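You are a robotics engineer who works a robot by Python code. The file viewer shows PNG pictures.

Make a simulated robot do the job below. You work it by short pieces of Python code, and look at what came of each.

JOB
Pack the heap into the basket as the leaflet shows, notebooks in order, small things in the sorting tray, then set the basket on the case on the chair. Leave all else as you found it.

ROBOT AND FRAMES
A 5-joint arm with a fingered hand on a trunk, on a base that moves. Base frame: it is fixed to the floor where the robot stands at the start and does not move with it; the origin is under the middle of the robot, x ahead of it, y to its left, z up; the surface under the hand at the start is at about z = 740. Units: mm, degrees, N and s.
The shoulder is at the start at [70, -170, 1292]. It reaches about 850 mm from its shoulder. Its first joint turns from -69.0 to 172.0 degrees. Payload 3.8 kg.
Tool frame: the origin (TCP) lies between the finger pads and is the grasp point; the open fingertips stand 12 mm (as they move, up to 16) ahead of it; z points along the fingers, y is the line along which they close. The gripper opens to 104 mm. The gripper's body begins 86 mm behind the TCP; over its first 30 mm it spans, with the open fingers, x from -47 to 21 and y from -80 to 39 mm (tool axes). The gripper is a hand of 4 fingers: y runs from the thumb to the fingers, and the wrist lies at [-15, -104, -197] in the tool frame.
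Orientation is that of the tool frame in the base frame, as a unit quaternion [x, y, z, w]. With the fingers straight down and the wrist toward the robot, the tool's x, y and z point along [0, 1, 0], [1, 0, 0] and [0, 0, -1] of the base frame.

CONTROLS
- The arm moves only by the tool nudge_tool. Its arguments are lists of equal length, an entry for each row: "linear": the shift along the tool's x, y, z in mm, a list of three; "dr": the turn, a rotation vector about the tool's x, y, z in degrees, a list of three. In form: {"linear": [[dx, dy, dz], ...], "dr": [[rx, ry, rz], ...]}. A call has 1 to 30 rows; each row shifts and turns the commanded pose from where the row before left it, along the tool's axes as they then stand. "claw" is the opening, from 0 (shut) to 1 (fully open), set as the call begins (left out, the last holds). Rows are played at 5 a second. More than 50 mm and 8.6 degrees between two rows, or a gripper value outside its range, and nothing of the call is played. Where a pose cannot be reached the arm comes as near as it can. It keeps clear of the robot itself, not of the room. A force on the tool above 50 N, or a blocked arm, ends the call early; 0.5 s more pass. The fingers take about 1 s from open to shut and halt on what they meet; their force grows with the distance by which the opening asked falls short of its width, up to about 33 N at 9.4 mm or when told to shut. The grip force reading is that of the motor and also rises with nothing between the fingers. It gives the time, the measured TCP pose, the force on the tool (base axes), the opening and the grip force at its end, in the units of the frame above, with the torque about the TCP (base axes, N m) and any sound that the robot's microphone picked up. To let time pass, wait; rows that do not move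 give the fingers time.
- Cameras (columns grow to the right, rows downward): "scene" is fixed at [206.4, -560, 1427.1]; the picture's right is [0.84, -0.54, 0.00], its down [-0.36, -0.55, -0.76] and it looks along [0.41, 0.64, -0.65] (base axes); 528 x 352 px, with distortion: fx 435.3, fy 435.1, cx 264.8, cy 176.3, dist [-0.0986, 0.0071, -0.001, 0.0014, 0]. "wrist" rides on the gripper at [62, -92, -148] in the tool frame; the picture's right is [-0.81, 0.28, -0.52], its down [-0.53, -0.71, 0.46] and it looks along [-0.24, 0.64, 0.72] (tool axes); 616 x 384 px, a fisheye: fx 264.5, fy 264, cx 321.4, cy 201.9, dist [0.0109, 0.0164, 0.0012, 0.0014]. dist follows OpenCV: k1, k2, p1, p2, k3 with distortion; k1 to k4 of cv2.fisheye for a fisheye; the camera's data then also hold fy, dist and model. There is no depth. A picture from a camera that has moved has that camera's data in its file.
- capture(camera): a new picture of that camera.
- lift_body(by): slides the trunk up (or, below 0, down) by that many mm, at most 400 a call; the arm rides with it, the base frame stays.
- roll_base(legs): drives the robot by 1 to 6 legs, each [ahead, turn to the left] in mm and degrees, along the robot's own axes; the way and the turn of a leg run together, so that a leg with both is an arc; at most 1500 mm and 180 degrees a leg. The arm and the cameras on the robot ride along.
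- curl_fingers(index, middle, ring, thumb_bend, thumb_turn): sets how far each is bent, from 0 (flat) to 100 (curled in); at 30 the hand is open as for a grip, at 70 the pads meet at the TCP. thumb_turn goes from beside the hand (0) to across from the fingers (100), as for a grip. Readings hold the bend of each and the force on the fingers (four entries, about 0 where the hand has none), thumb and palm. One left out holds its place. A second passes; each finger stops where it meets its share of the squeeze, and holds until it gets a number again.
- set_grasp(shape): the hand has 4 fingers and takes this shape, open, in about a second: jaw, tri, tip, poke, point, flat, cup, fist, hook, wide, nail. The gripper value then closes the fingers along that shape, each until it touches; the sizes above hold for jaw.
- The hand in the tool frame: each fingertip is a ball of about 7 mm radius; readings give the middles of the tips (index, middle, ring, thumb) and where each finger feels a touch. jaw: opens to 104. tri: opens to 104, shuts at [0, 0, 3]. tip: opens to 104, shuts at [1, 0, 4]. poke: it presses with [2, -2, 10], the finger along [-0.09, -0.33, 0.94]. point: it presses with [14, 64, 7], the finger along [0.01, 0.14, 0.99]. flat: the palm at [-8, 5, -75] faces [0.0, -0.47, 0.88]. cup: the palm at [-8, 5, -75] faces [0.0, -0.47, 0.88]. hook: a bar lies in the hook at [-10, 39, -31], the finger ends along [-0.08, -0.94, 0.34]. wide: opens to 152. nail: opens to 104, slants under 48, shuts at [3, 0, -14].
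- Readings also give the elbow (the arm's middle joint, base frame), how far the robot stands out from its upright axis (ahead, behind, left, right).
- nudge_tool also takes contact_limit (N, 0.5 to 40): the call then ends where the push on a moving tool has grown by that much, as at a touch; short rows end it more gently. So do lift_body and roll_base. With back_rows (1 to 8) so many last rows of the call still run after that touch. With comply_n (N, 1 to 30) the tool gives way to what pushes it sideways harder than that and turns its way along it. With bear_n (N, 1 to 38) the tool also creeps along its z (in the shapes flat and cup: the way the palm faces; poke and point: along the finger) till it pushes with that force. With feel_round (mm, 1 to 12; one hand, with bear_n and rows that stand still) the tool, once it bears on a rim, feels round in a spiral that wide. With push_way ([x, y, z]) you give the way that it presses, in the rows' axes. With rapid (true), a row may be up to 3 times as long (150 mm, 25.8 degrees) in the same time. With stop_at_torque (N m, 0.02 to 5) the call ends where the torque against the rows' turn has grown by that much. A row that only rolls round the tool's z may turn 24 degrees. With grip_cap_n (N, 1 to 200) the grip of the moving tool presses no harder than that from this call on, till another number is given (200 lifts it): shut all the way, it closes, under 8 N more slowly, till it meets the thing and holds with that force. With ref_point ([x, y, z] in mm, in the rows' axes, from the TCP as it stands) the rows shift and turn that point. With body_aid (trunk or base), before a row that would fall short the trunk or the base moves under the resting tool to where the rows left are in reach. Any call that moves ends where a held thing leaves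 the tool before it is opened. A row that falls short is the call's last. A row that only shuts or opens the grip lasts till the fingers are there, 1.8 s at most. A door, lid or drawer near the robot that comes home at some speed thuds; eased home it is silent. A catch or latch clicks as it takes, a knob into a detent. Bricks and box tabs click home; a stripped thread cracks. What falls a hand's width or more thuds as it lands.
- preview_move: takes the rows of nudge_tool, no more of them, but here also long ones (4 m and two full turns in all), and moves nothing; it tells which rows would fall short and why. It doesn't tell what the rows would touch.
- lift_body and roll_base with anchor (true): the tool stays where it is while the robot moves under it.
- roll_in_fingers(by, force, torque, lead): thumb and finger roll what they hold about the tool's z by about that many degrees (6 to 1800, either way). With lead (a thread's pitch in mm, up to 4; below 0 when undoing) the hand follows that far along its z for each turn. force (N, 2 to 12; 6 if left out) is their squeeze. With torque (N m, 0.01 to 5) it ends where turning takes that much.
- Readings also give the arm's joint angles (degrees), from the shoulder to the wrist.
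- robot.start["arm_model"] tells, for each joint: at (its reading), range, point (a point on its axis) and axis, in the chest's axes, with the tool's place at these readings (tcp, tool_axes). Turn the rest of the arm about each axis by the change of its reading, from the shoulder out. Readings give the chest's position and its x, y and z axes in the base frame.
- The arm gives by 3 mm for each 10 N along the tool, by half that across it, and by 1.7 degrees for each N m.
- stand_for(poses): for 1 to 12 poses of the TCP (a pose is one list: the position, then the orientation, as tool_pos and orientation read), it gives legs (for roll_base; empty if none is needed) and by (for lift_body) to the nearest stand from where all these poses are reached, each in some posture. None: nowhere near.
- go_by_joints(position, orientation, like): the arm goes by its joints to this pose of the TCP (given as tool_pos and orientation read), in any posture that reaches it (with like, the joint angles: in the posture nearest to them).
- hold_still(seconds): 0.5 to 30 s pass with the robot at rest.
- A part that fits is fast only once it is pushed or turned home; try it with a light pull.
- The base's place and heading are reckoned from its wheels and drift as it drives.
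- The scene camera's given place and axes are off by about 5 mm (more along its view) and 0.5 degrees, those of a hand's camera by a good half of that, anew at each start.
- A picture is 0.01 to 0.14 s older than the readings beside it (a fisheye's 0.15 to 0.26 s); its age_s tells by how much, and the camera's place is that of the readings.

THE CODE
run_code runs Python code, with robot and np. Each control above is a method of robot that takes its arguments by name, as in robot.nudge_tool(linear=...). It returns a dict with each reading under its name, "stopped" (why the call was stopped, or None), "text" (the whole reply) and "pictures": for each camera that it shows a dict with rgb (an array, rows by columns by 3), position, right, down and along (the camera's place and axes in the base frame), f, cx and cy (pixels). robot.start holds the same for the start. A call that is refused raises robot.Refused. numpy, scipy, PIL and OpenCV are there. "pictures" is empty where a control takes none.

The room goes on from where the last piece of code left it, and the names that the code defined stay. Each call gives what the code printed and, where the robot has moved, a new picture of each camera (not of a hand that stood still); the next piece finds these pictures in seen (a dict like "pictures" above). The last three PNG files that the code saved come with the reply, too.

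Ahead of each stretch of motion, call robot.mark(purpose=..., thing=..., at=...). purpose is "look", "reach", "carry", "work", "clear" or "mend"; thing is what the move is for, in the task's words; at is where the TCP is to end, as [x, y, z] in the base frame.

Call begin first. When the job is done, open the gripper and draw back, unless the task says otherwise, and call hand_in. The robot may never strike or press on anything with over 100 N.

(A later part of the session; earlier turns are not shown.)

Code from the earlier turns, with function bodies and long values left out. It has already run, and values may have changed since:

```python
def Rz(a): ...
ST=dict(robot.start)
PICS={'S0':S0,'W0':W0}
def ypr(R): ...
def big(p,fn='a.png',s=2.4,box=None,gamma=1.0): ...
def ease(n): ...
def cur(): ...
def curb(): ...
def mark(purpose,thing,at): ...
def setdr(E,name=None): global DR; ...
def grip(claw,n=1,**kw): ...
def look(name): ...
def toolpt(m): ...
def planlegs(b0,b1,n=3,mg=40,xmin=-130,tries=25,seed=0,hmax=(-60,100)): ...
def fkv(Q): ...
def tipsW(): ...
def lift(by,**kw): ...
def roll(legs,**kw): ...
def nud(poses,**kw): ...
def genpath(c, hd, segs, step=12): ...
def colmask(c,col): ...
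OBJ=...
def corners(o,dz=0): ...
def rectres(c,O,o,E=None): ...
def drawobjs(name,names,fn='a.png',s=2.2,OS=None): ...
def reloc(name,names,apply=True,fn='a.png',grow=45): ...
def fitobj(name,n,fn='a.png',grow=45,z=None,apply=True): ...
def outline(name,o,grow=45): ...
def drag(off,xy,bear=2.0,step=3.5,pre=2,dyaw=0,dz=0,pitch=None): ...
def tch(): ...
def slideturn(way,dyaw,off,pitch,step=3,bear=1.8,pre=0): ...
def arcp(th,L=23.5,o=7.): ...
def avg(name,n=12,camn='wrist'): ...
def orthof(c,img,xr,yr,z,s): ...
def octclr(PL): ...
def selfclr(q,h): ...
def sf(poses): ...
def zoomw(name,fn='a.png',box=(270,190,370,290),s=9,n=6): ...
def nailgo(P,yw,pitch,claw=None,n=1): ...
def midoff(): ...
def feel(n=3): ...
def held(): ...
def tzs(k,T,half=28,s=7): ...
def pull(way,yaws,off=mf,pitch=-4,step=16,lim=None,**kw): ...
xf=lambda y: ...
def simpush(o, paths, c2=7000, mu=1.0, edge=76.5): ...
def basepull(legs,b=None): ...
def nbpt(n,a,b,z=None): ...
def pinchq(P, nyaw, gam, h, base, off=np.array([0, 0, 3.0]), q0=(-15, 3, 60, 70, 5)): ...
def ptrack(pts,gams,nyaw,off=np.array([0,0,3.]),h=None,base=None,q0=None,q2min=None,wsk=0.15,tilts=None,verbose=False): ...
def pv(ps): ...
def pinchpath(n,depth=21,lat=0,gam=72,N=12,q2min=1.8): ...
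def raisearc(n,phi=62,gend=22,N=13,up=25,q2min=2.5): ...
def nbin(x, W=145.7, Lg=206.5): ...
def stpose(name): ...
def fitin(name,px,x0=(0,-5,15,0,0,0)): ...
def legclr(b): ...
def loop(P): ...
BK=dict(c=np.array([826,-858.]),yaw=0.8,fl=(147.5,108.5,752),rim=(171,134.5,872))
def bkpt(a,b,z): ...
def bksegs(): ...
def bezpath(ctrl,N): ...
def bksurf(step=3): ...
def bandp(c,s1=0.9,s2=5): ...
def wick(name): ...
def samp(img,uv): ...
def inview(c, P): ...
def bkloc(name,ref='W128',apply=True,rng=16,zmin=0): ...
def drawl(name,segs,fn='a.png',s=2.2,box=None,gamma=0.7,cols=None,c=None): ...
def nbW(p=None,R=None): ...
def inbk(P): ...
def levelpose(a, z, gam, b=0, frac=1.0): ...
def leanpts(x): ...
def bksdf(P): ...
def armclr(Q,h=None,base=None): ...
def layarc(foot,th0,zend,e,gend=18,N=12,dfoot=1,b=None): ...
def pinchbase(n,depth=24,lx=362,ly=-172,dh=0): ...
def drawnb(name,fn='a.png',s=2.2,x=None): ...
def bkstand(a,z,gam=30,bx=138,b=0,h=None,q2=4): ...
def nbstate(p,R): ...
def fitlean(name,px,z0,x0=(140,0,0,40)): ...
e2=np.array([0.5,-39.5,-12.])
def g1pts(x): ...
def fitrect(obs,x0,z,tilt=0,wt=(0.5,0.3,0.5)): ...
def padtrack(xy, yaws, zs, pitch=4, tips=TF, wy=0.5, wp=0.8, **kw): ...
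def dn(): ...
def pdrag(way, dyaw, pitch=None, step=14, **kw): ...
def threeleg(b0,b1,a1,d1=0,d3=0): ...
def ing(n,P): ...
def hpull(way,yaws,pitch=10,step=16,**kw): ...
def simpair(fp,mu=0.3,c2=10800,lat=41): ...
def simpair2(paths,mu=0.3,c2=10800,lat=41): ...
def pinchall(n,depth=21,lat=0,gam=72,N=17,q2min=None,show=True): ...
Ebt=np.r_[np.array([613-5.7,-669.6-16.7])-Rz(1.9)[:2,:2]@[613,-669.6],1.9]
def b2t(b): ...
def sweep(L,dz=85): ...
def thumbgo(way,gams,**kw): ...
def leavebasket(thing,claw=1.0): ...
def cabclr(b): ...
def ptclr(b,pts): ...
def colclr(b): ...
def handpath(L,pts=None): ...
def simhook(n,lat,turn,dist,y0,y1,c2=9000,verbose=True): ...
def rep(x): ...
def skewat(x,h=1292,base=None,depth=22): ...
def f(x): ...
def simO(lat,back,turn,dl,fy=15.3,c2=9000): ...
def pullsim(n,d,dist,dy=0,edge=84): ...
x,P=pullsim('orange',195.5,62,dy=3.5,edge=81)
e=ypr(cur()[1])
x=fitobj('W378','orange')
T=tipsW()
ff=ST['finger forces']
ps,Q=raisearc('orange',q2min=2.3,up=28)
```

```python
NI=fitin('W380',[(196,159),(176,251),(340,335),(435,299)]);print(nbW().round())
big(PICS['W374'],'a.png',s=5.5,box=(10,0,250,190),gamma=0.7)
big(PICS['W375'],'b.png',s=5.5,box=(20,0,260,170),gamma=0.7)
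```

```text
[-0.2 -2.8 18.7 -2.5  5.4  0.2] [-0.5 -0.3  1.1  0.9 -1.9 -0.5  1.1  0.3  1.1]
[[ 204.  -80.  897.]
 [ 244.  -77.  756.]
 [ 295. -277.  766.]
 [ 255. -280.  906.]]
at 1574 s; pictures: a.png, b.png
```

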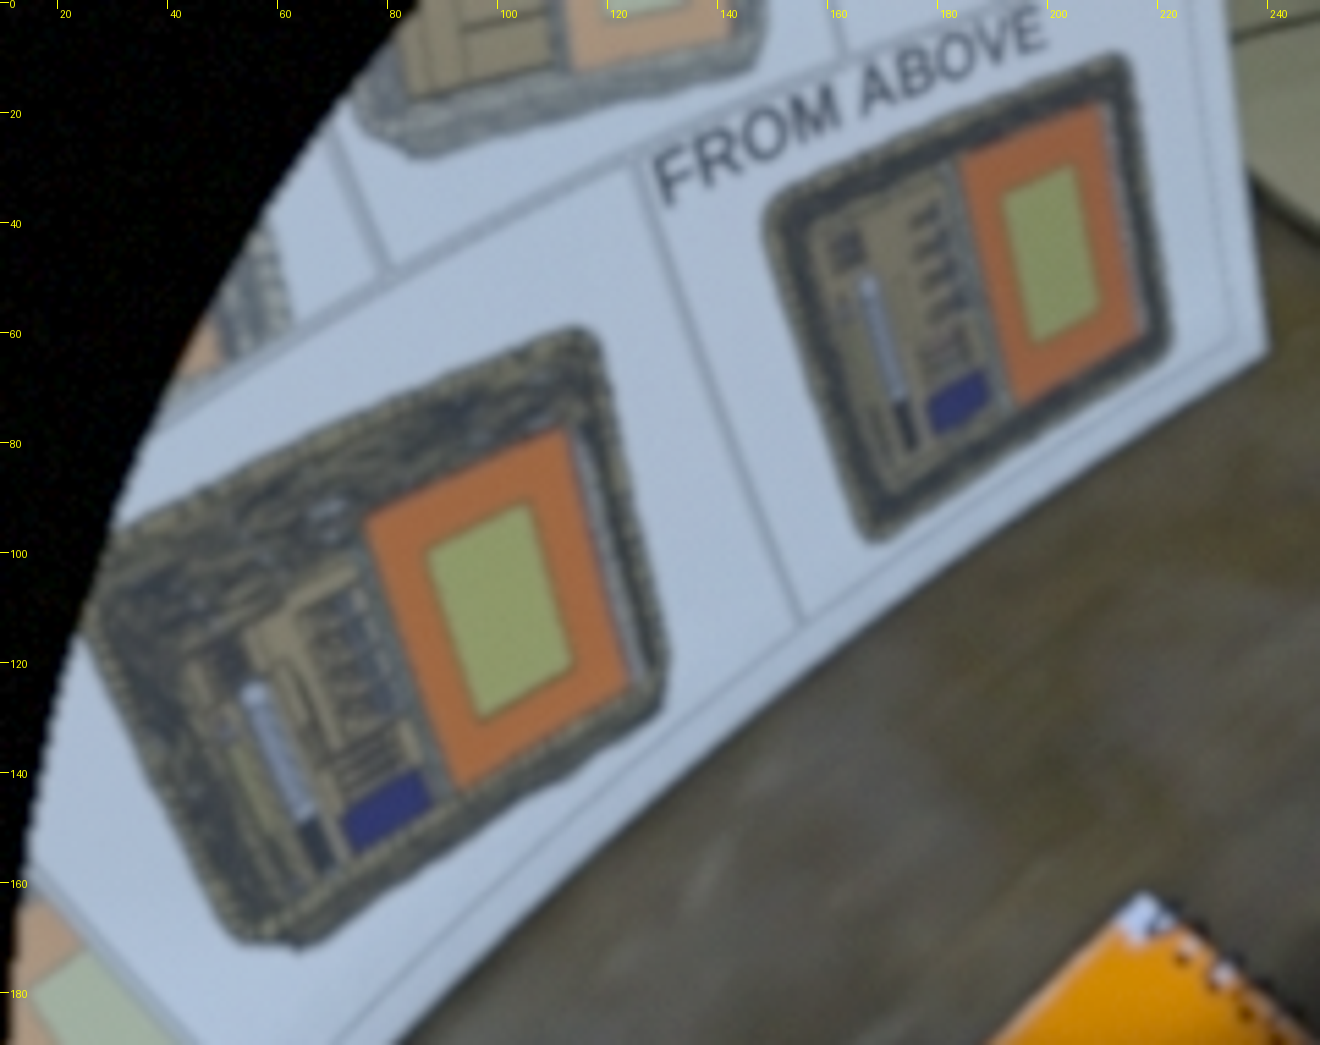

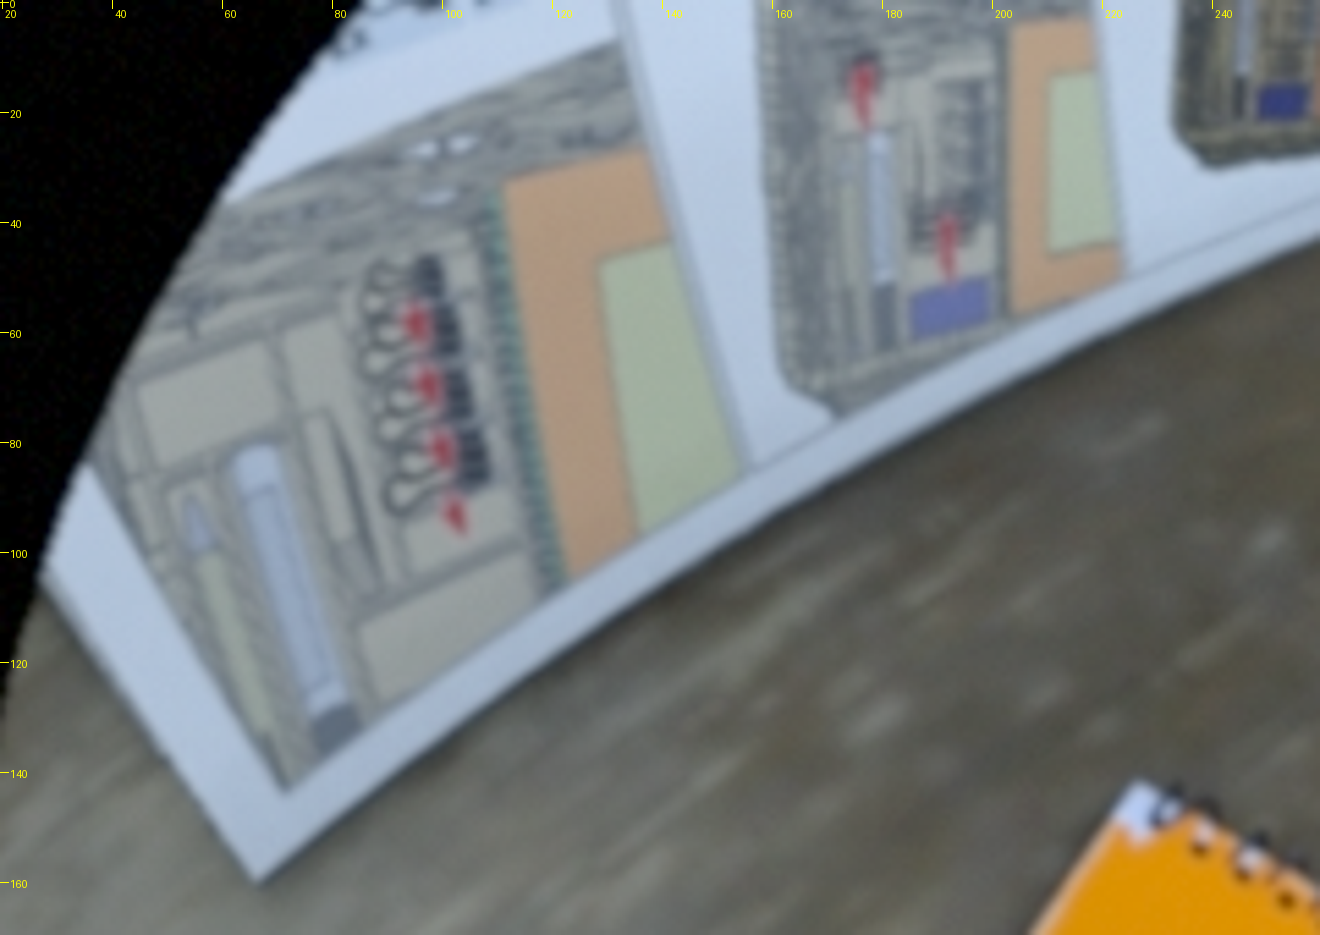

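```python
L=planlegs(curb(),b2t([127,-686,1]),n=3,mg=45,hmax=(-110,60),xmin=-260);sweep(L,dz=130)
lift(130);roll(L);look('W381');print(ST['touch'],ST['finger forces'])
setdr(np.r_[-Rz(-Ebt[2])[:2,:2]@Ebt[:2],-Ebt[2]],'W381');print(curb());E=bkloc('W381',zmin=797,rng=36);drawnb('W381')
```

```text
legs [[11.6, -76.9], [571.8, -10.9], [136.2, 73.7]] cost 5.0 via [[-222.0, -129.0, -60.0], [17.0, -648.0, -71.0], [122.0, -719.0, 3.0]] col 45
[-232. -125.   17.] [[244.0, -77.0, 886.0], [295.0, -277.0, 896.0]] 574.0
[-227. -125.  -14.] [[207.0, -327.0, 886.0], [148.0, -524.0, 896.0]] 543.0
[-223. -127.  -44.] [[46.0, -523.0, 886.0], [-105.0, -662.0, 896.0]] 638.0
[-166. -229.  -62.] [[-28.0, -687.0, 886.0], [-215.0, -775.0, 896.0]] 680.0
[ -67. -435.  -66.] [[36.0, -902.0, 886.0], [-157.0, -975.0, 896.0]] 617.0
[  17. -648.  -71.] [[83.0, -1122.0, 886.0], [-115.0, -1180.0, 896.0]] 586.0
[  47. -693.  -41.] [[338.0, -1072.0, 886.0], [194.0, -1220.0, 896.0]] 326.0
[  95. -717.  -12.] [[535.0, -904.0, 886.0], [483.0, -1104.0, 896.0]] 118.0
t 1576.0 p [ 239.4 -177.4 1013. ] ypr [15.4 21.1 -0.5] q [-19.1   8.  127.4 -50.3   8.6] h 1427.7 base [-232.5 -126.3   17.1] F [0.0, -0.9, -1.9] w 0.0 gf 22.1 ff [9.0, 10.9, 0.0, 0.0, 20.1, 0.0] 
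    ['touch: [[9.9, 0.3, 4.2], [-10.3, 2.8, 2.9], -, [0.1, -6.2, 3.0]]']
t 1586.4 p [ 582.  -877.3 1013. ] ypr [ 1.1 21.1 -0.3] q [-19.1   8.  127.5 -50.4   8.5] h 1426.5 base [ 140.  -713.3    2.8] F [0.3, 0.9, -2.0] w 0.0 gf 21.9 ff [14.6, 7.5, 0.1, 0.0, 22.4, 0.0] 
    ['touch: [[9.9, -0.2, 4.6], [-10.4, -0.1, 1.9], -, [0.5, -6.8, 2.7]]']
[[9.7, 0.4, 4.4], [-9.6, 1.2, 2.5], None, [0.9, -8.1, 2.7]] [13.6, 7.7, 0.0, 0.0, 21.7, 0.1]
[ 145.  -681.     0.9]
basket seen shifted by [22.1 -5.6 -0.4 -1.6] ncc [  0.7 879.2] next [np.float32(0.64), np.float32(0.64), np.float32(0.63), np.float32(0.62)]
base [ 121.6 -681.4    1.3]
at 1587 s; pictures: scene, wrist, a.png
```

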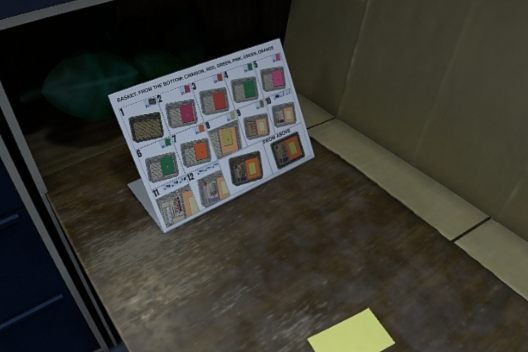

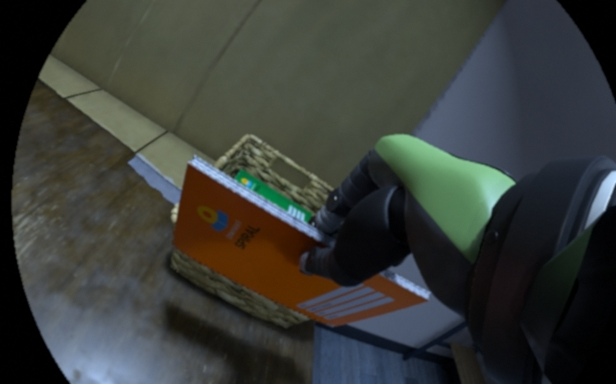

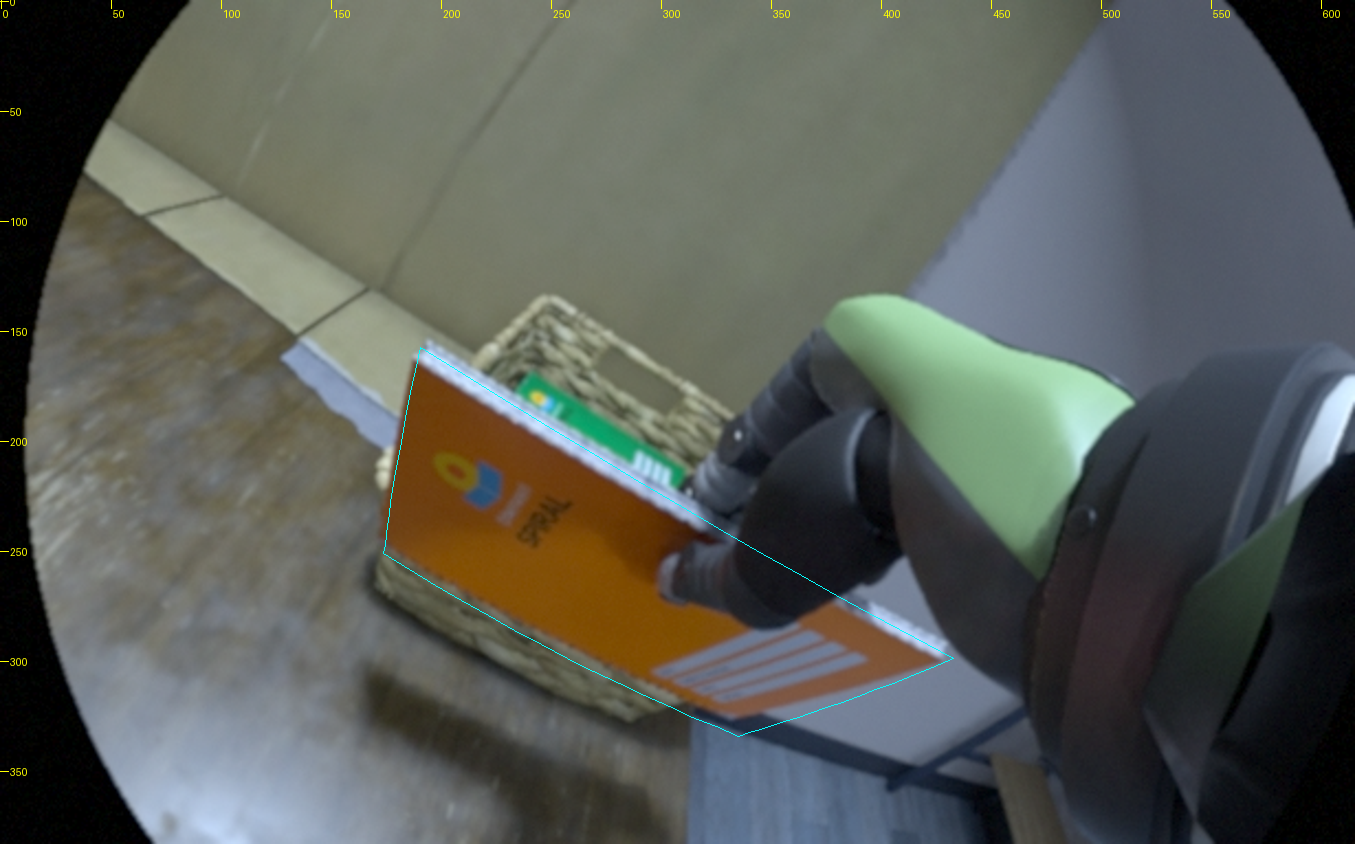

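```python
NI=fitin('W381',[(188,163),(173,247.5),(333,327),(429,299)],x0=NI);print(*nbstate(*cur()))
P0=toolpt([0,0,3]);pts,s=bezpath([P0,P0+[30,0,45],(770,-858,1075),(882,-857,1030)],11)
R0=cur()[1];fw=Rz(BK['yaw'])@[1.,0,0];g0=np.degrees(np.arctan2(R0[:,2]@fw,-R0[2,2]))
ps,Q=ptrack(pts,g0+(31-g0)*s,BK['yaw'],wsk=0.05);print(Q[[0,5,10]].round())
cl=[bksdf(np.linspace(*nbW(p,R)[1:3],9)).min().round() for p,R in ps];print(cl,*nbstate(*ps[-1]))
if min(cl)>25 and pv(ps):
    nud(ps);look('W382');E=bkloc('W382',zmin=797,rng=16);drawnb('W382');print(*nbstate(*cur()),ST['touch'])
```

```text
[-1.1 -3.7 16.7 -0.8  2.4 -1.8] [-0.1 -0.1  0.   0.2 -0.2 -0.2  0.2  0.3  0.7]
strike 0.6 lean 18.7 spin -1.7 [[-275.4  107.5 1024.8]
 [-228.6  103.5  886.9]
 [-228.4 -102.9  892.9]
 [-275.2  -98.9 1030.8]]
[[-17.   8. 128. -52.   9.]
 [ 10.   5. 104. -51.   6.]
 [ 33.   3.  61. -26.   3.]]
[np.float64(48.0), np.float64(39.0), np.float64(48.0), np.float64(59.0), np.float64(63.0), np.float64(65.0), np.float64(65.0), np.float64(62.0), np.float64(57.0), np.float64(51.0), np.float64(47.0)] strike -0.5 lean 28.6 spin -1.6 [[  45.7  103.1 1042.5]
 [ 115.4   97.9  914.7]
 [ 110.5 -108.4  920.3]
 [  40.8 -103.3 1048.2]]
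11 rows: every row is in reach
t 1589.7 p [ 880.8 -858.9 1032.3] ypr [-1.7 31.2  0. ] q [ 32.8   3.5  61.  -26.    3.1] h 1426.5 base [ 121.5 -681.4    1.3] F [-0.3, 0.0, -1.6] w 0.0 gf 22.0 ff [12.6, 8.9, 0.0, 0.0, 22.3, 0.0] 
    ['touch: [[10.5, -0.1, 4.6], [-7.6, 0.9, 3.1], -, [0.7, -6.7, 3.6]]']
basket seen shifted by [-8.4 -2.3 -0.4  1.7] ncc [   0.9 1410.3] next [np.float32(0.66), np.float32(0.63), np.float32(0.57), np.float32(0.56)]
base [ 128.9 -684.4    1.7]
strike -0.1 lean 28.8 spin -1.5 [[  53.7  102.8 1042. ]
 [ 123.8   98.2  914.4]
 [ 120.3 -108.2  919.9]
 [  50.2 -103.6 1047.5]] [[9.8, 0.0, 3.7], [-9.0, 1.2, 2.8], None, [1.2, -7.0, 2.7]]
at 1590 s; pictures: scene, wrist, a.png
```

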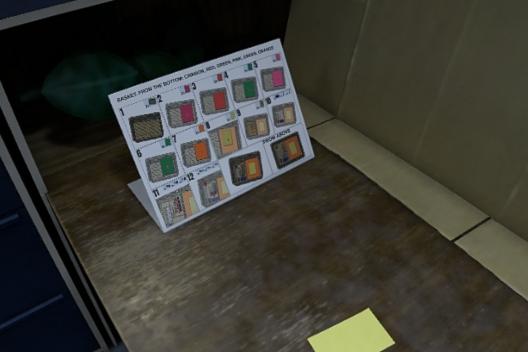

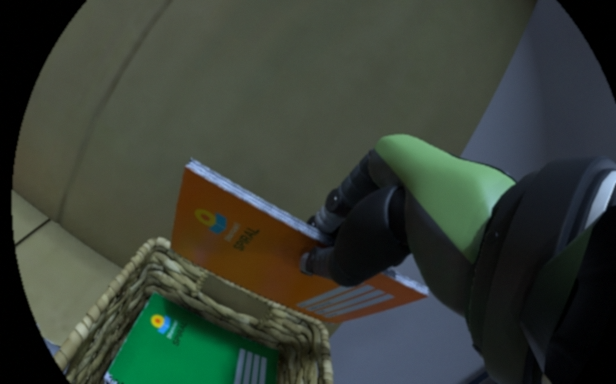

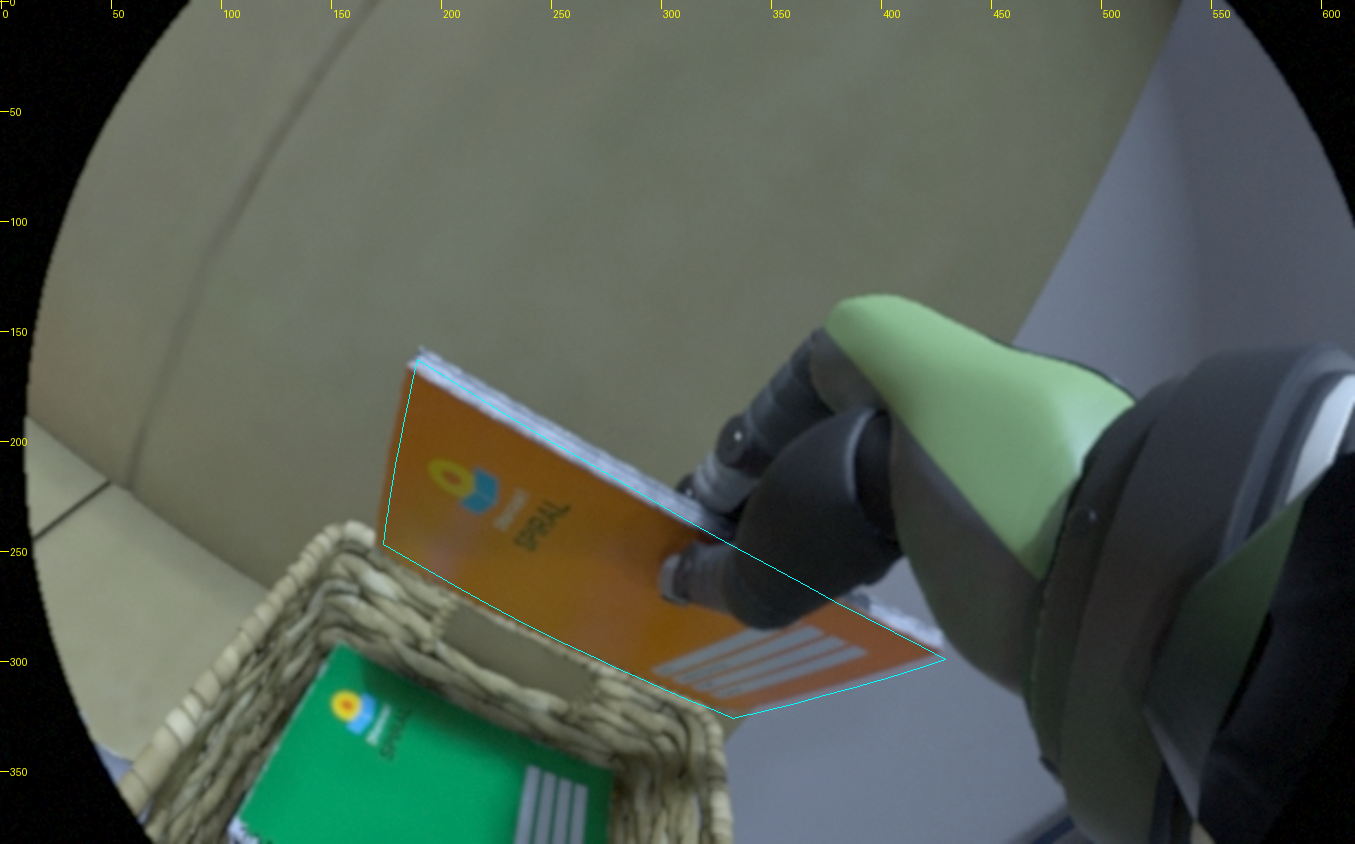

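```python
NI=fitin('W382',[(185,166),(171,250),(333,324.5),(428,295)],x0=NI);print(*nbstate(*cur()));mb=nbin(NI)[1:3].mean(0)
E0_=toolpt(mb);t=np.array(ease(3));tg=bkpt(130,0.5,905)
ps,Q=ptrack([E0_+(tg-E0_)*s for s in t],31+0*t,BK['yaw'],off=mb,wsk=0.02,tilts=0.7*t);print(*nbstate(*ps[-1]))
if pv(ps):
    nud(ps);lift(-85);look('W383');drawnb('W383');print(*nbstate(*cur()),ST['force'])
```

```text
[ 0.  -3.7 16.2 -1.   2.9 -3.6] [-0.1 -0.1  0.1  0.2 -0.3 -0.2  0.2  0.2  0.6]
strike 1.9 lean 28.1 spin -2.5 [[  51.4  103.9 1039.8]
 [ 120.2   98.9  911.5]
 [ 122.1 -107.4  920.6]
 [  53.3 -102.4 1048.9]]
strike 1.5 lean 28.0 spin -1.8 [[  60.6  107.2 1030.3]
 [ 129.1  103.7  901.7]
 [ 130.9 -102.7  908.3]
 [  62.4  -99.2 1036.9]]
3 rows: every row is in reach
t 1591.3 p [ 898.  -852.5 1021.4] ypr [-1.7 30.7  0.6] q [ 35.1   3.1  54.8 -22.3   3.4] h 1426.5 base [ 128.9 -684.4    1.7] F [0.0, 0.8, -1.9] w 0.0 gf 21.8 ff [12.1, 9.4, 0.0, 0.1, 22.0, 0.1] 
    ['touch: [[9.9, 0.6, 3.6], [-8.6, 1.3, 3.6], -, [1.1, -7.5, 3.0]]']
t 1592.8 p [ 897.8 -853.3  935.7] ypr [-1.7 30.7  0.6] q [ 35.2   3.1  54.8 -22.3   3.4] h 1340.3 base [ 129.3 -683.3    1.7] F [0.2, 0.0, -1.9] w 0.0 gf 21.8 ff [12.0, 9.7, 0.0, 0.0, 22.4, 0.0] 
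    ['touch: [[10.8, 0.2, 3.5], [-8.2, 2.1, 2.6], -, [1.9, -7.1, 3.2]]']
strike 1.5 lean 27.7 spin -2.0 [[  61.   106.9  944.3]
 [ 128.8  103.   815.4]
 [ 130.4 -103.4  822.5]
 [  62.6  -99.4  951.4]] [0.5, 0.2, -1.1]
at 1593 s; pictures: scene, wrist, a.png
```

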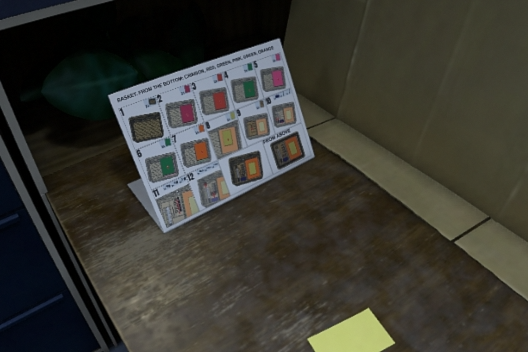

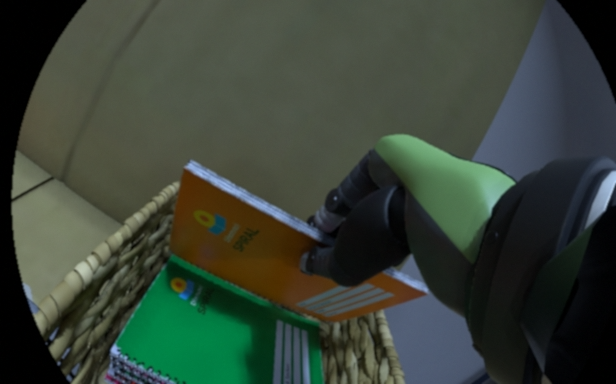

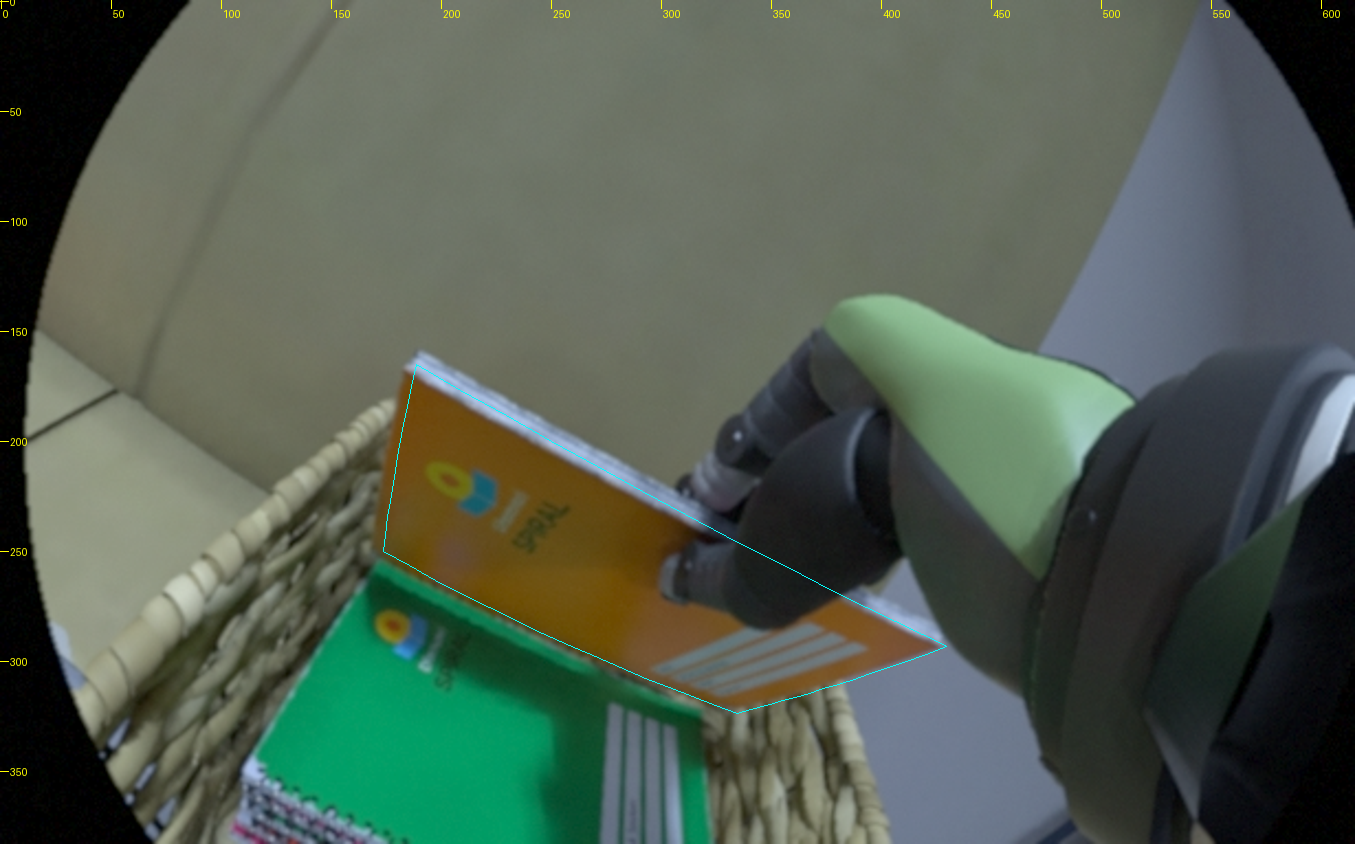

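```python
ps,Q=ptrack([bkpt(135,0.5,815),bkpt(139,0.5,811)],[31,31],BK['yaw'],off=mb,wsk=0.02,tilts=0.9)
nud(ps);r=lift(-22,contact_limit=4);look('W384');drawnb('W384');s_,W=nbstate(*cur());print(s_,W,ST['force'],ST['touch'])
```

```text
t 1594.2 p [ 907.6 -852.4  927.8] ypr [-2.  30.9  1. ] q [ 37.6   3.   48.6 -18.4   3.6] h 1340.3 base [ 129.7 -683.4    1.7] F [-1.7, 0.1, -1.0] w 0.0 gf 22.5 ff [11.7, 9.7, 0.0, 0.0, 22.3, 0.1] 
    ['touch: [[11.1, -0.1, 3.7], [-7.8, 0.7, 2.9], -, [1.0, -7.5, 2.9]]']
t 1596.2 p [ 906.8 -850.7  908.2] ypr [-2.  31.2  1.2] q [ 37.4   3.   48.8 -17.9   3.7] h 1322.3 base [ 128.5 -682.7    1.7] F [-1.3, 0.9, 2.0] w 0.0 gf 22.2 ff [12.7, 8.8, 0.0, 0.0, 21.5, 0.1] 
    ['touch: [[10.4, -0.4, 5.5], [-8.4, 1.6, 2.8], -, [0.1, -6.8, 2.6]]']
strike 1.1 lean 28.1 spin -1.5 [[ 69.1 110.1 917.3]
 [137.7 107.1 788.9]
 [138.8 -99.3 794.4]
 [ 70.2 -96.3 922.8]] [-1.2, 1.3, 2.7] [[10.1, -0.5, 5.6], [-8.9, 1.3, 3.1], None, [0.7, -6.6, 3.2]]
at 1597 s; pictures: scene, wrist, a.png
```

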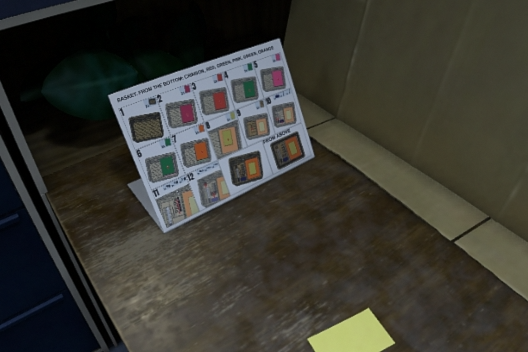

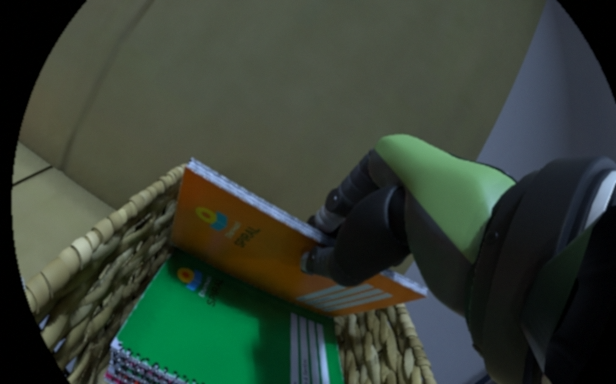

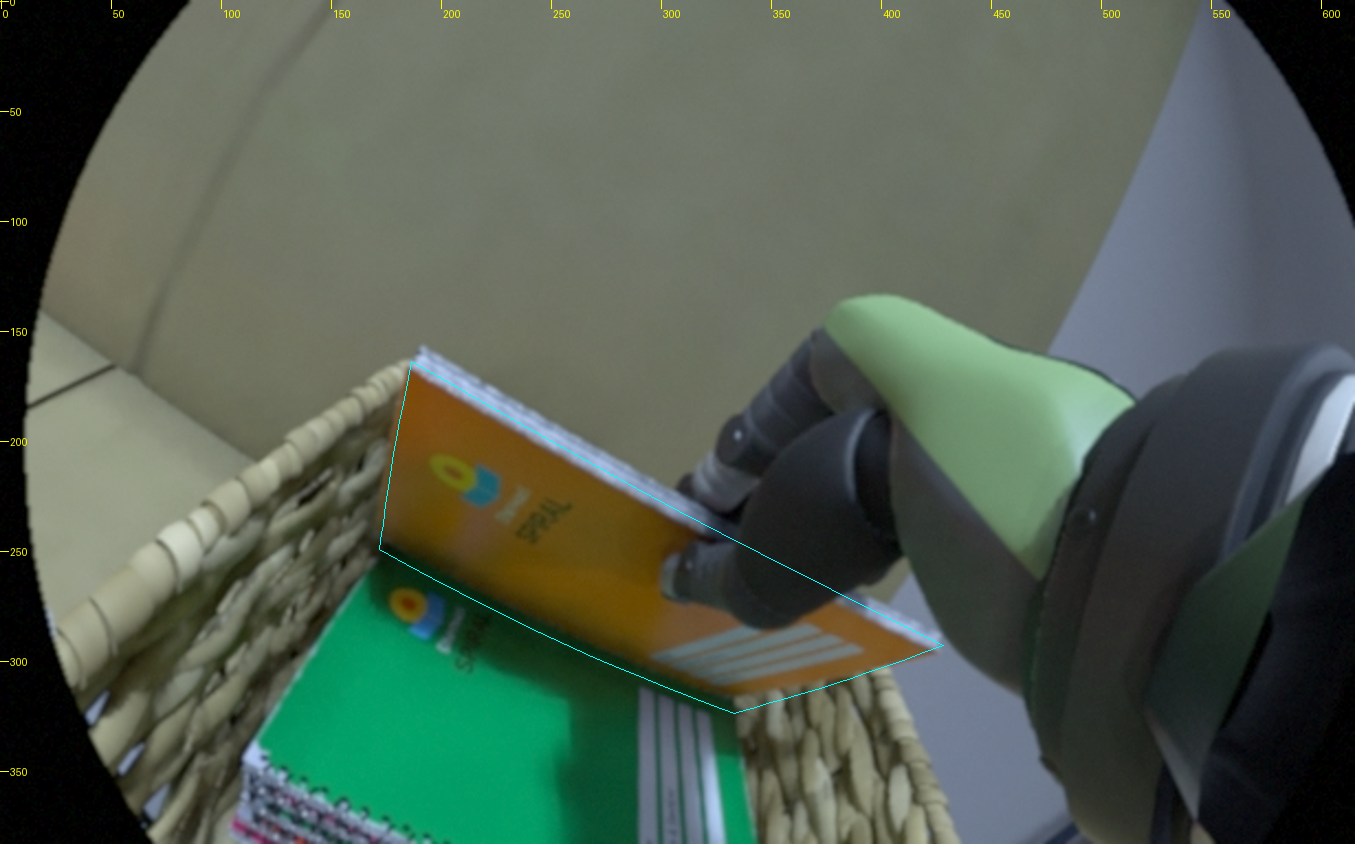

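```python
grip(0.68,n=4);look('W385');big(PICS['W385'],'a.png',s=2.2,gamma=0.7);print(ST['touch'],ST['fingertips'],ST['finger forces'])
```

```text
t 1599.0 p [ 906.9 -853.3  905.3] ypr [-2.1 31.1  1.2] q [ 37.5   3.   48.2 -17.7   3.7] h 1321.9 base [ 129.1 -683.3    1.7] F [-0.5, -0.3, -0.3] w 72.4 gf 0.0 ff [0.0, 0.1, 0.1, 0.0, 0.5, 0.0] 
    ['mean force: [-0.61, -0.01, 0.22]', 'touch: [-, -, -, [0.4, -45.2, -12.2]]']
[None, None, None, [0.4, -42.4, -8.1]] [[9.1, 43.0, 4.5], [-9.0, 42.5, 3.8], [-24.5, -6.8, -54.9], [0.0, -47.0, 0.9]] [0.1, 0.0, 0.0, 0.1, 0.5, 0.1]
at 1600 s; pictures: scene, wrist, a.png
```

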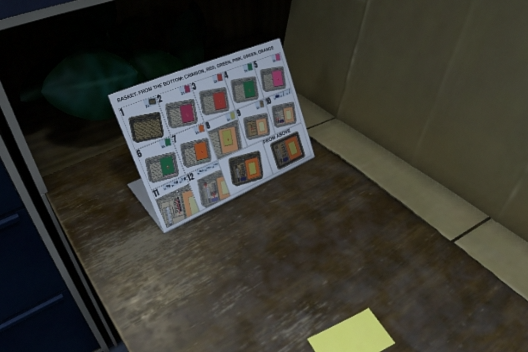

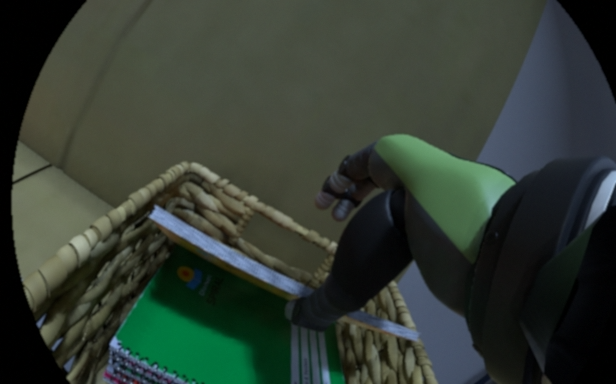

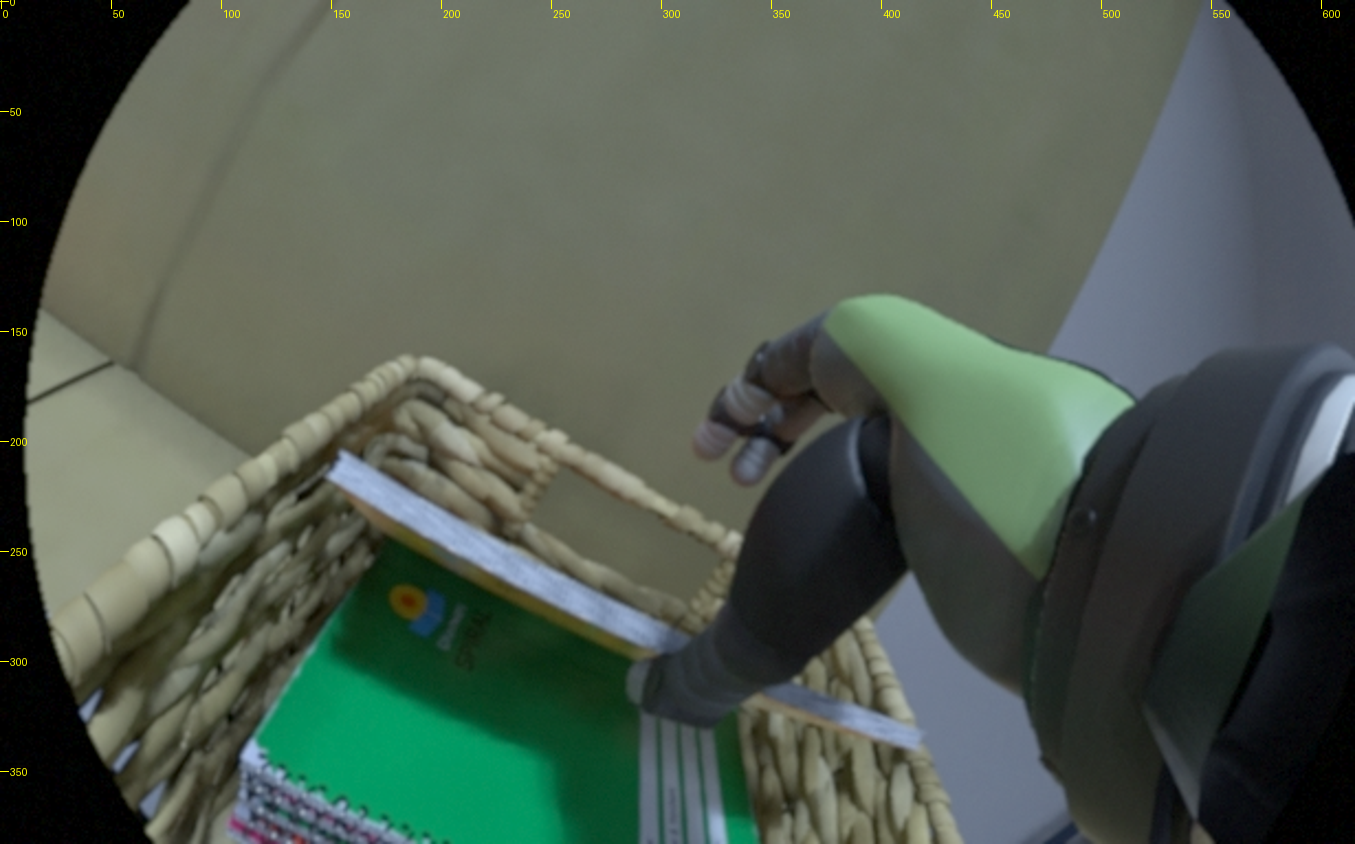

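```python
X=fitlean('W385',[(148.5,215.5),(175,243),(np.nan,np.nan),(416,341)],z0=797);print(inbk(toolpt(e2)),np.array([inbk(p) for p in leanpts(X)]).round())
ps,Q=layarc(X[:3],X[4],796+28,e2,gend=19,b=2,dfoot=150.5-X[0]);pv(ps)
```

```text
[146.    6.9 793.8   0.5  47.2] [ 1.1  0.1 -1.9 -2.5  0.9  1.1 -2.2]
[ 41.    5.9 895.2] [[ 38. 109. 893.]
 [145. 110. 794.]
 [147. -96. 794.]
 [ 40. -97. 893.]]
start offset [1.8 0.  2.3]
[[ 37.   3.  48. -18.   4.]
 [ 40.   3.  34. -19.   3.]]
[102.  99.  95.  92.  88.  85.  81.  78.  74.  70.  66.  64.]
[99. 96. 92. 89. 85. 81. 77. 74. 70. 67. 64. 63.]
[114. 109. 104.  99.  95.  90.  86.  82.  79.  76.  74.  73.]
12 rows: every row is in reach
at 1600 s; pictures: scene, wrist
```

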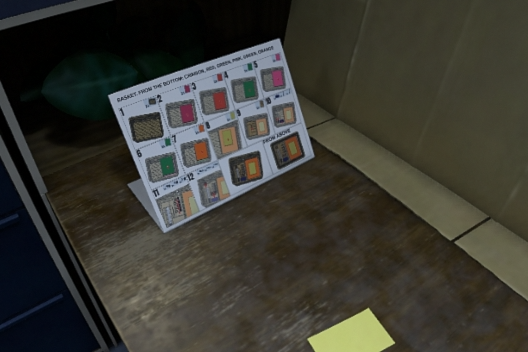

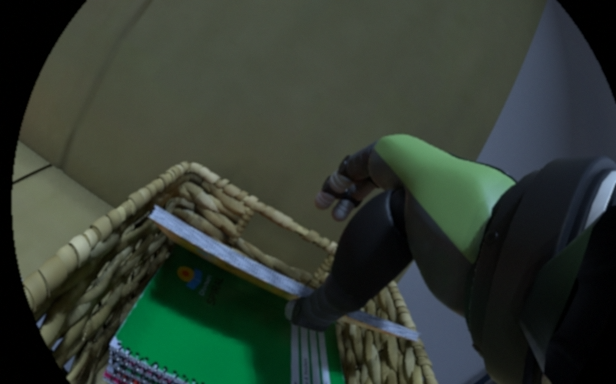

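```python
ps,Q=layarc(X[:3],X[4],796+30,e2,gend=19,b=4,dfoot=153-X[0])
if pv(ps):
    nud(ps);look('W386');print([inbk(t).round(1) for t in tipsW()],ST['touch'],ST['finger forces']);big(PICS['W386'],'a.png',s=2.2,gamma=0.7)
```

```text
start offset [1.8 0.  2.3]
[[ 37.   3.  48. -18.   4.]
 [ 41.   3.  33. -18.   3.]]
[102.  99.  96.  92.  88.  85.  81.  78.  74.  71.  67.  65.]
[99. 96. 93. 90. 86. 83. 79. 76. 72. 69. 67. 66.]
[114. 110. 105. 100.  96.  92.  88.  85.  82.  79.  78.  77.]
12 rows: every row is in reach
t 1602.5 p [ 876.9 -854.8  829.1] ypr [-1.5 19.3 -0.1] q [ 40.5   2.8  34.2 -18.5   2.6] h 1321.9 base [ 129.  -683.3    1.7] F [-2.7, 0.1, -0.2] w 73.2 gf 0.0 ff [0.0, 0.0, 0.0, 0.1, 2.0, 0.1] 
    ['touch: [-, -, -, [1.3, -42.4, -15.1]]']
[array([ 93.3,  10. , 839.2]), array([ 91.8,  -8. , 839.8]), array([ 25.3, -20.7, 878.9]), array([  8.3,   4.3, 810.8])] [None, None, None, [0.9, -42.0, -14.8]] [0.0, 0.0, 0.0, 0.1, 1.9, 0.0]
at 1603 s; pictures: scene, wrist, a.png
```

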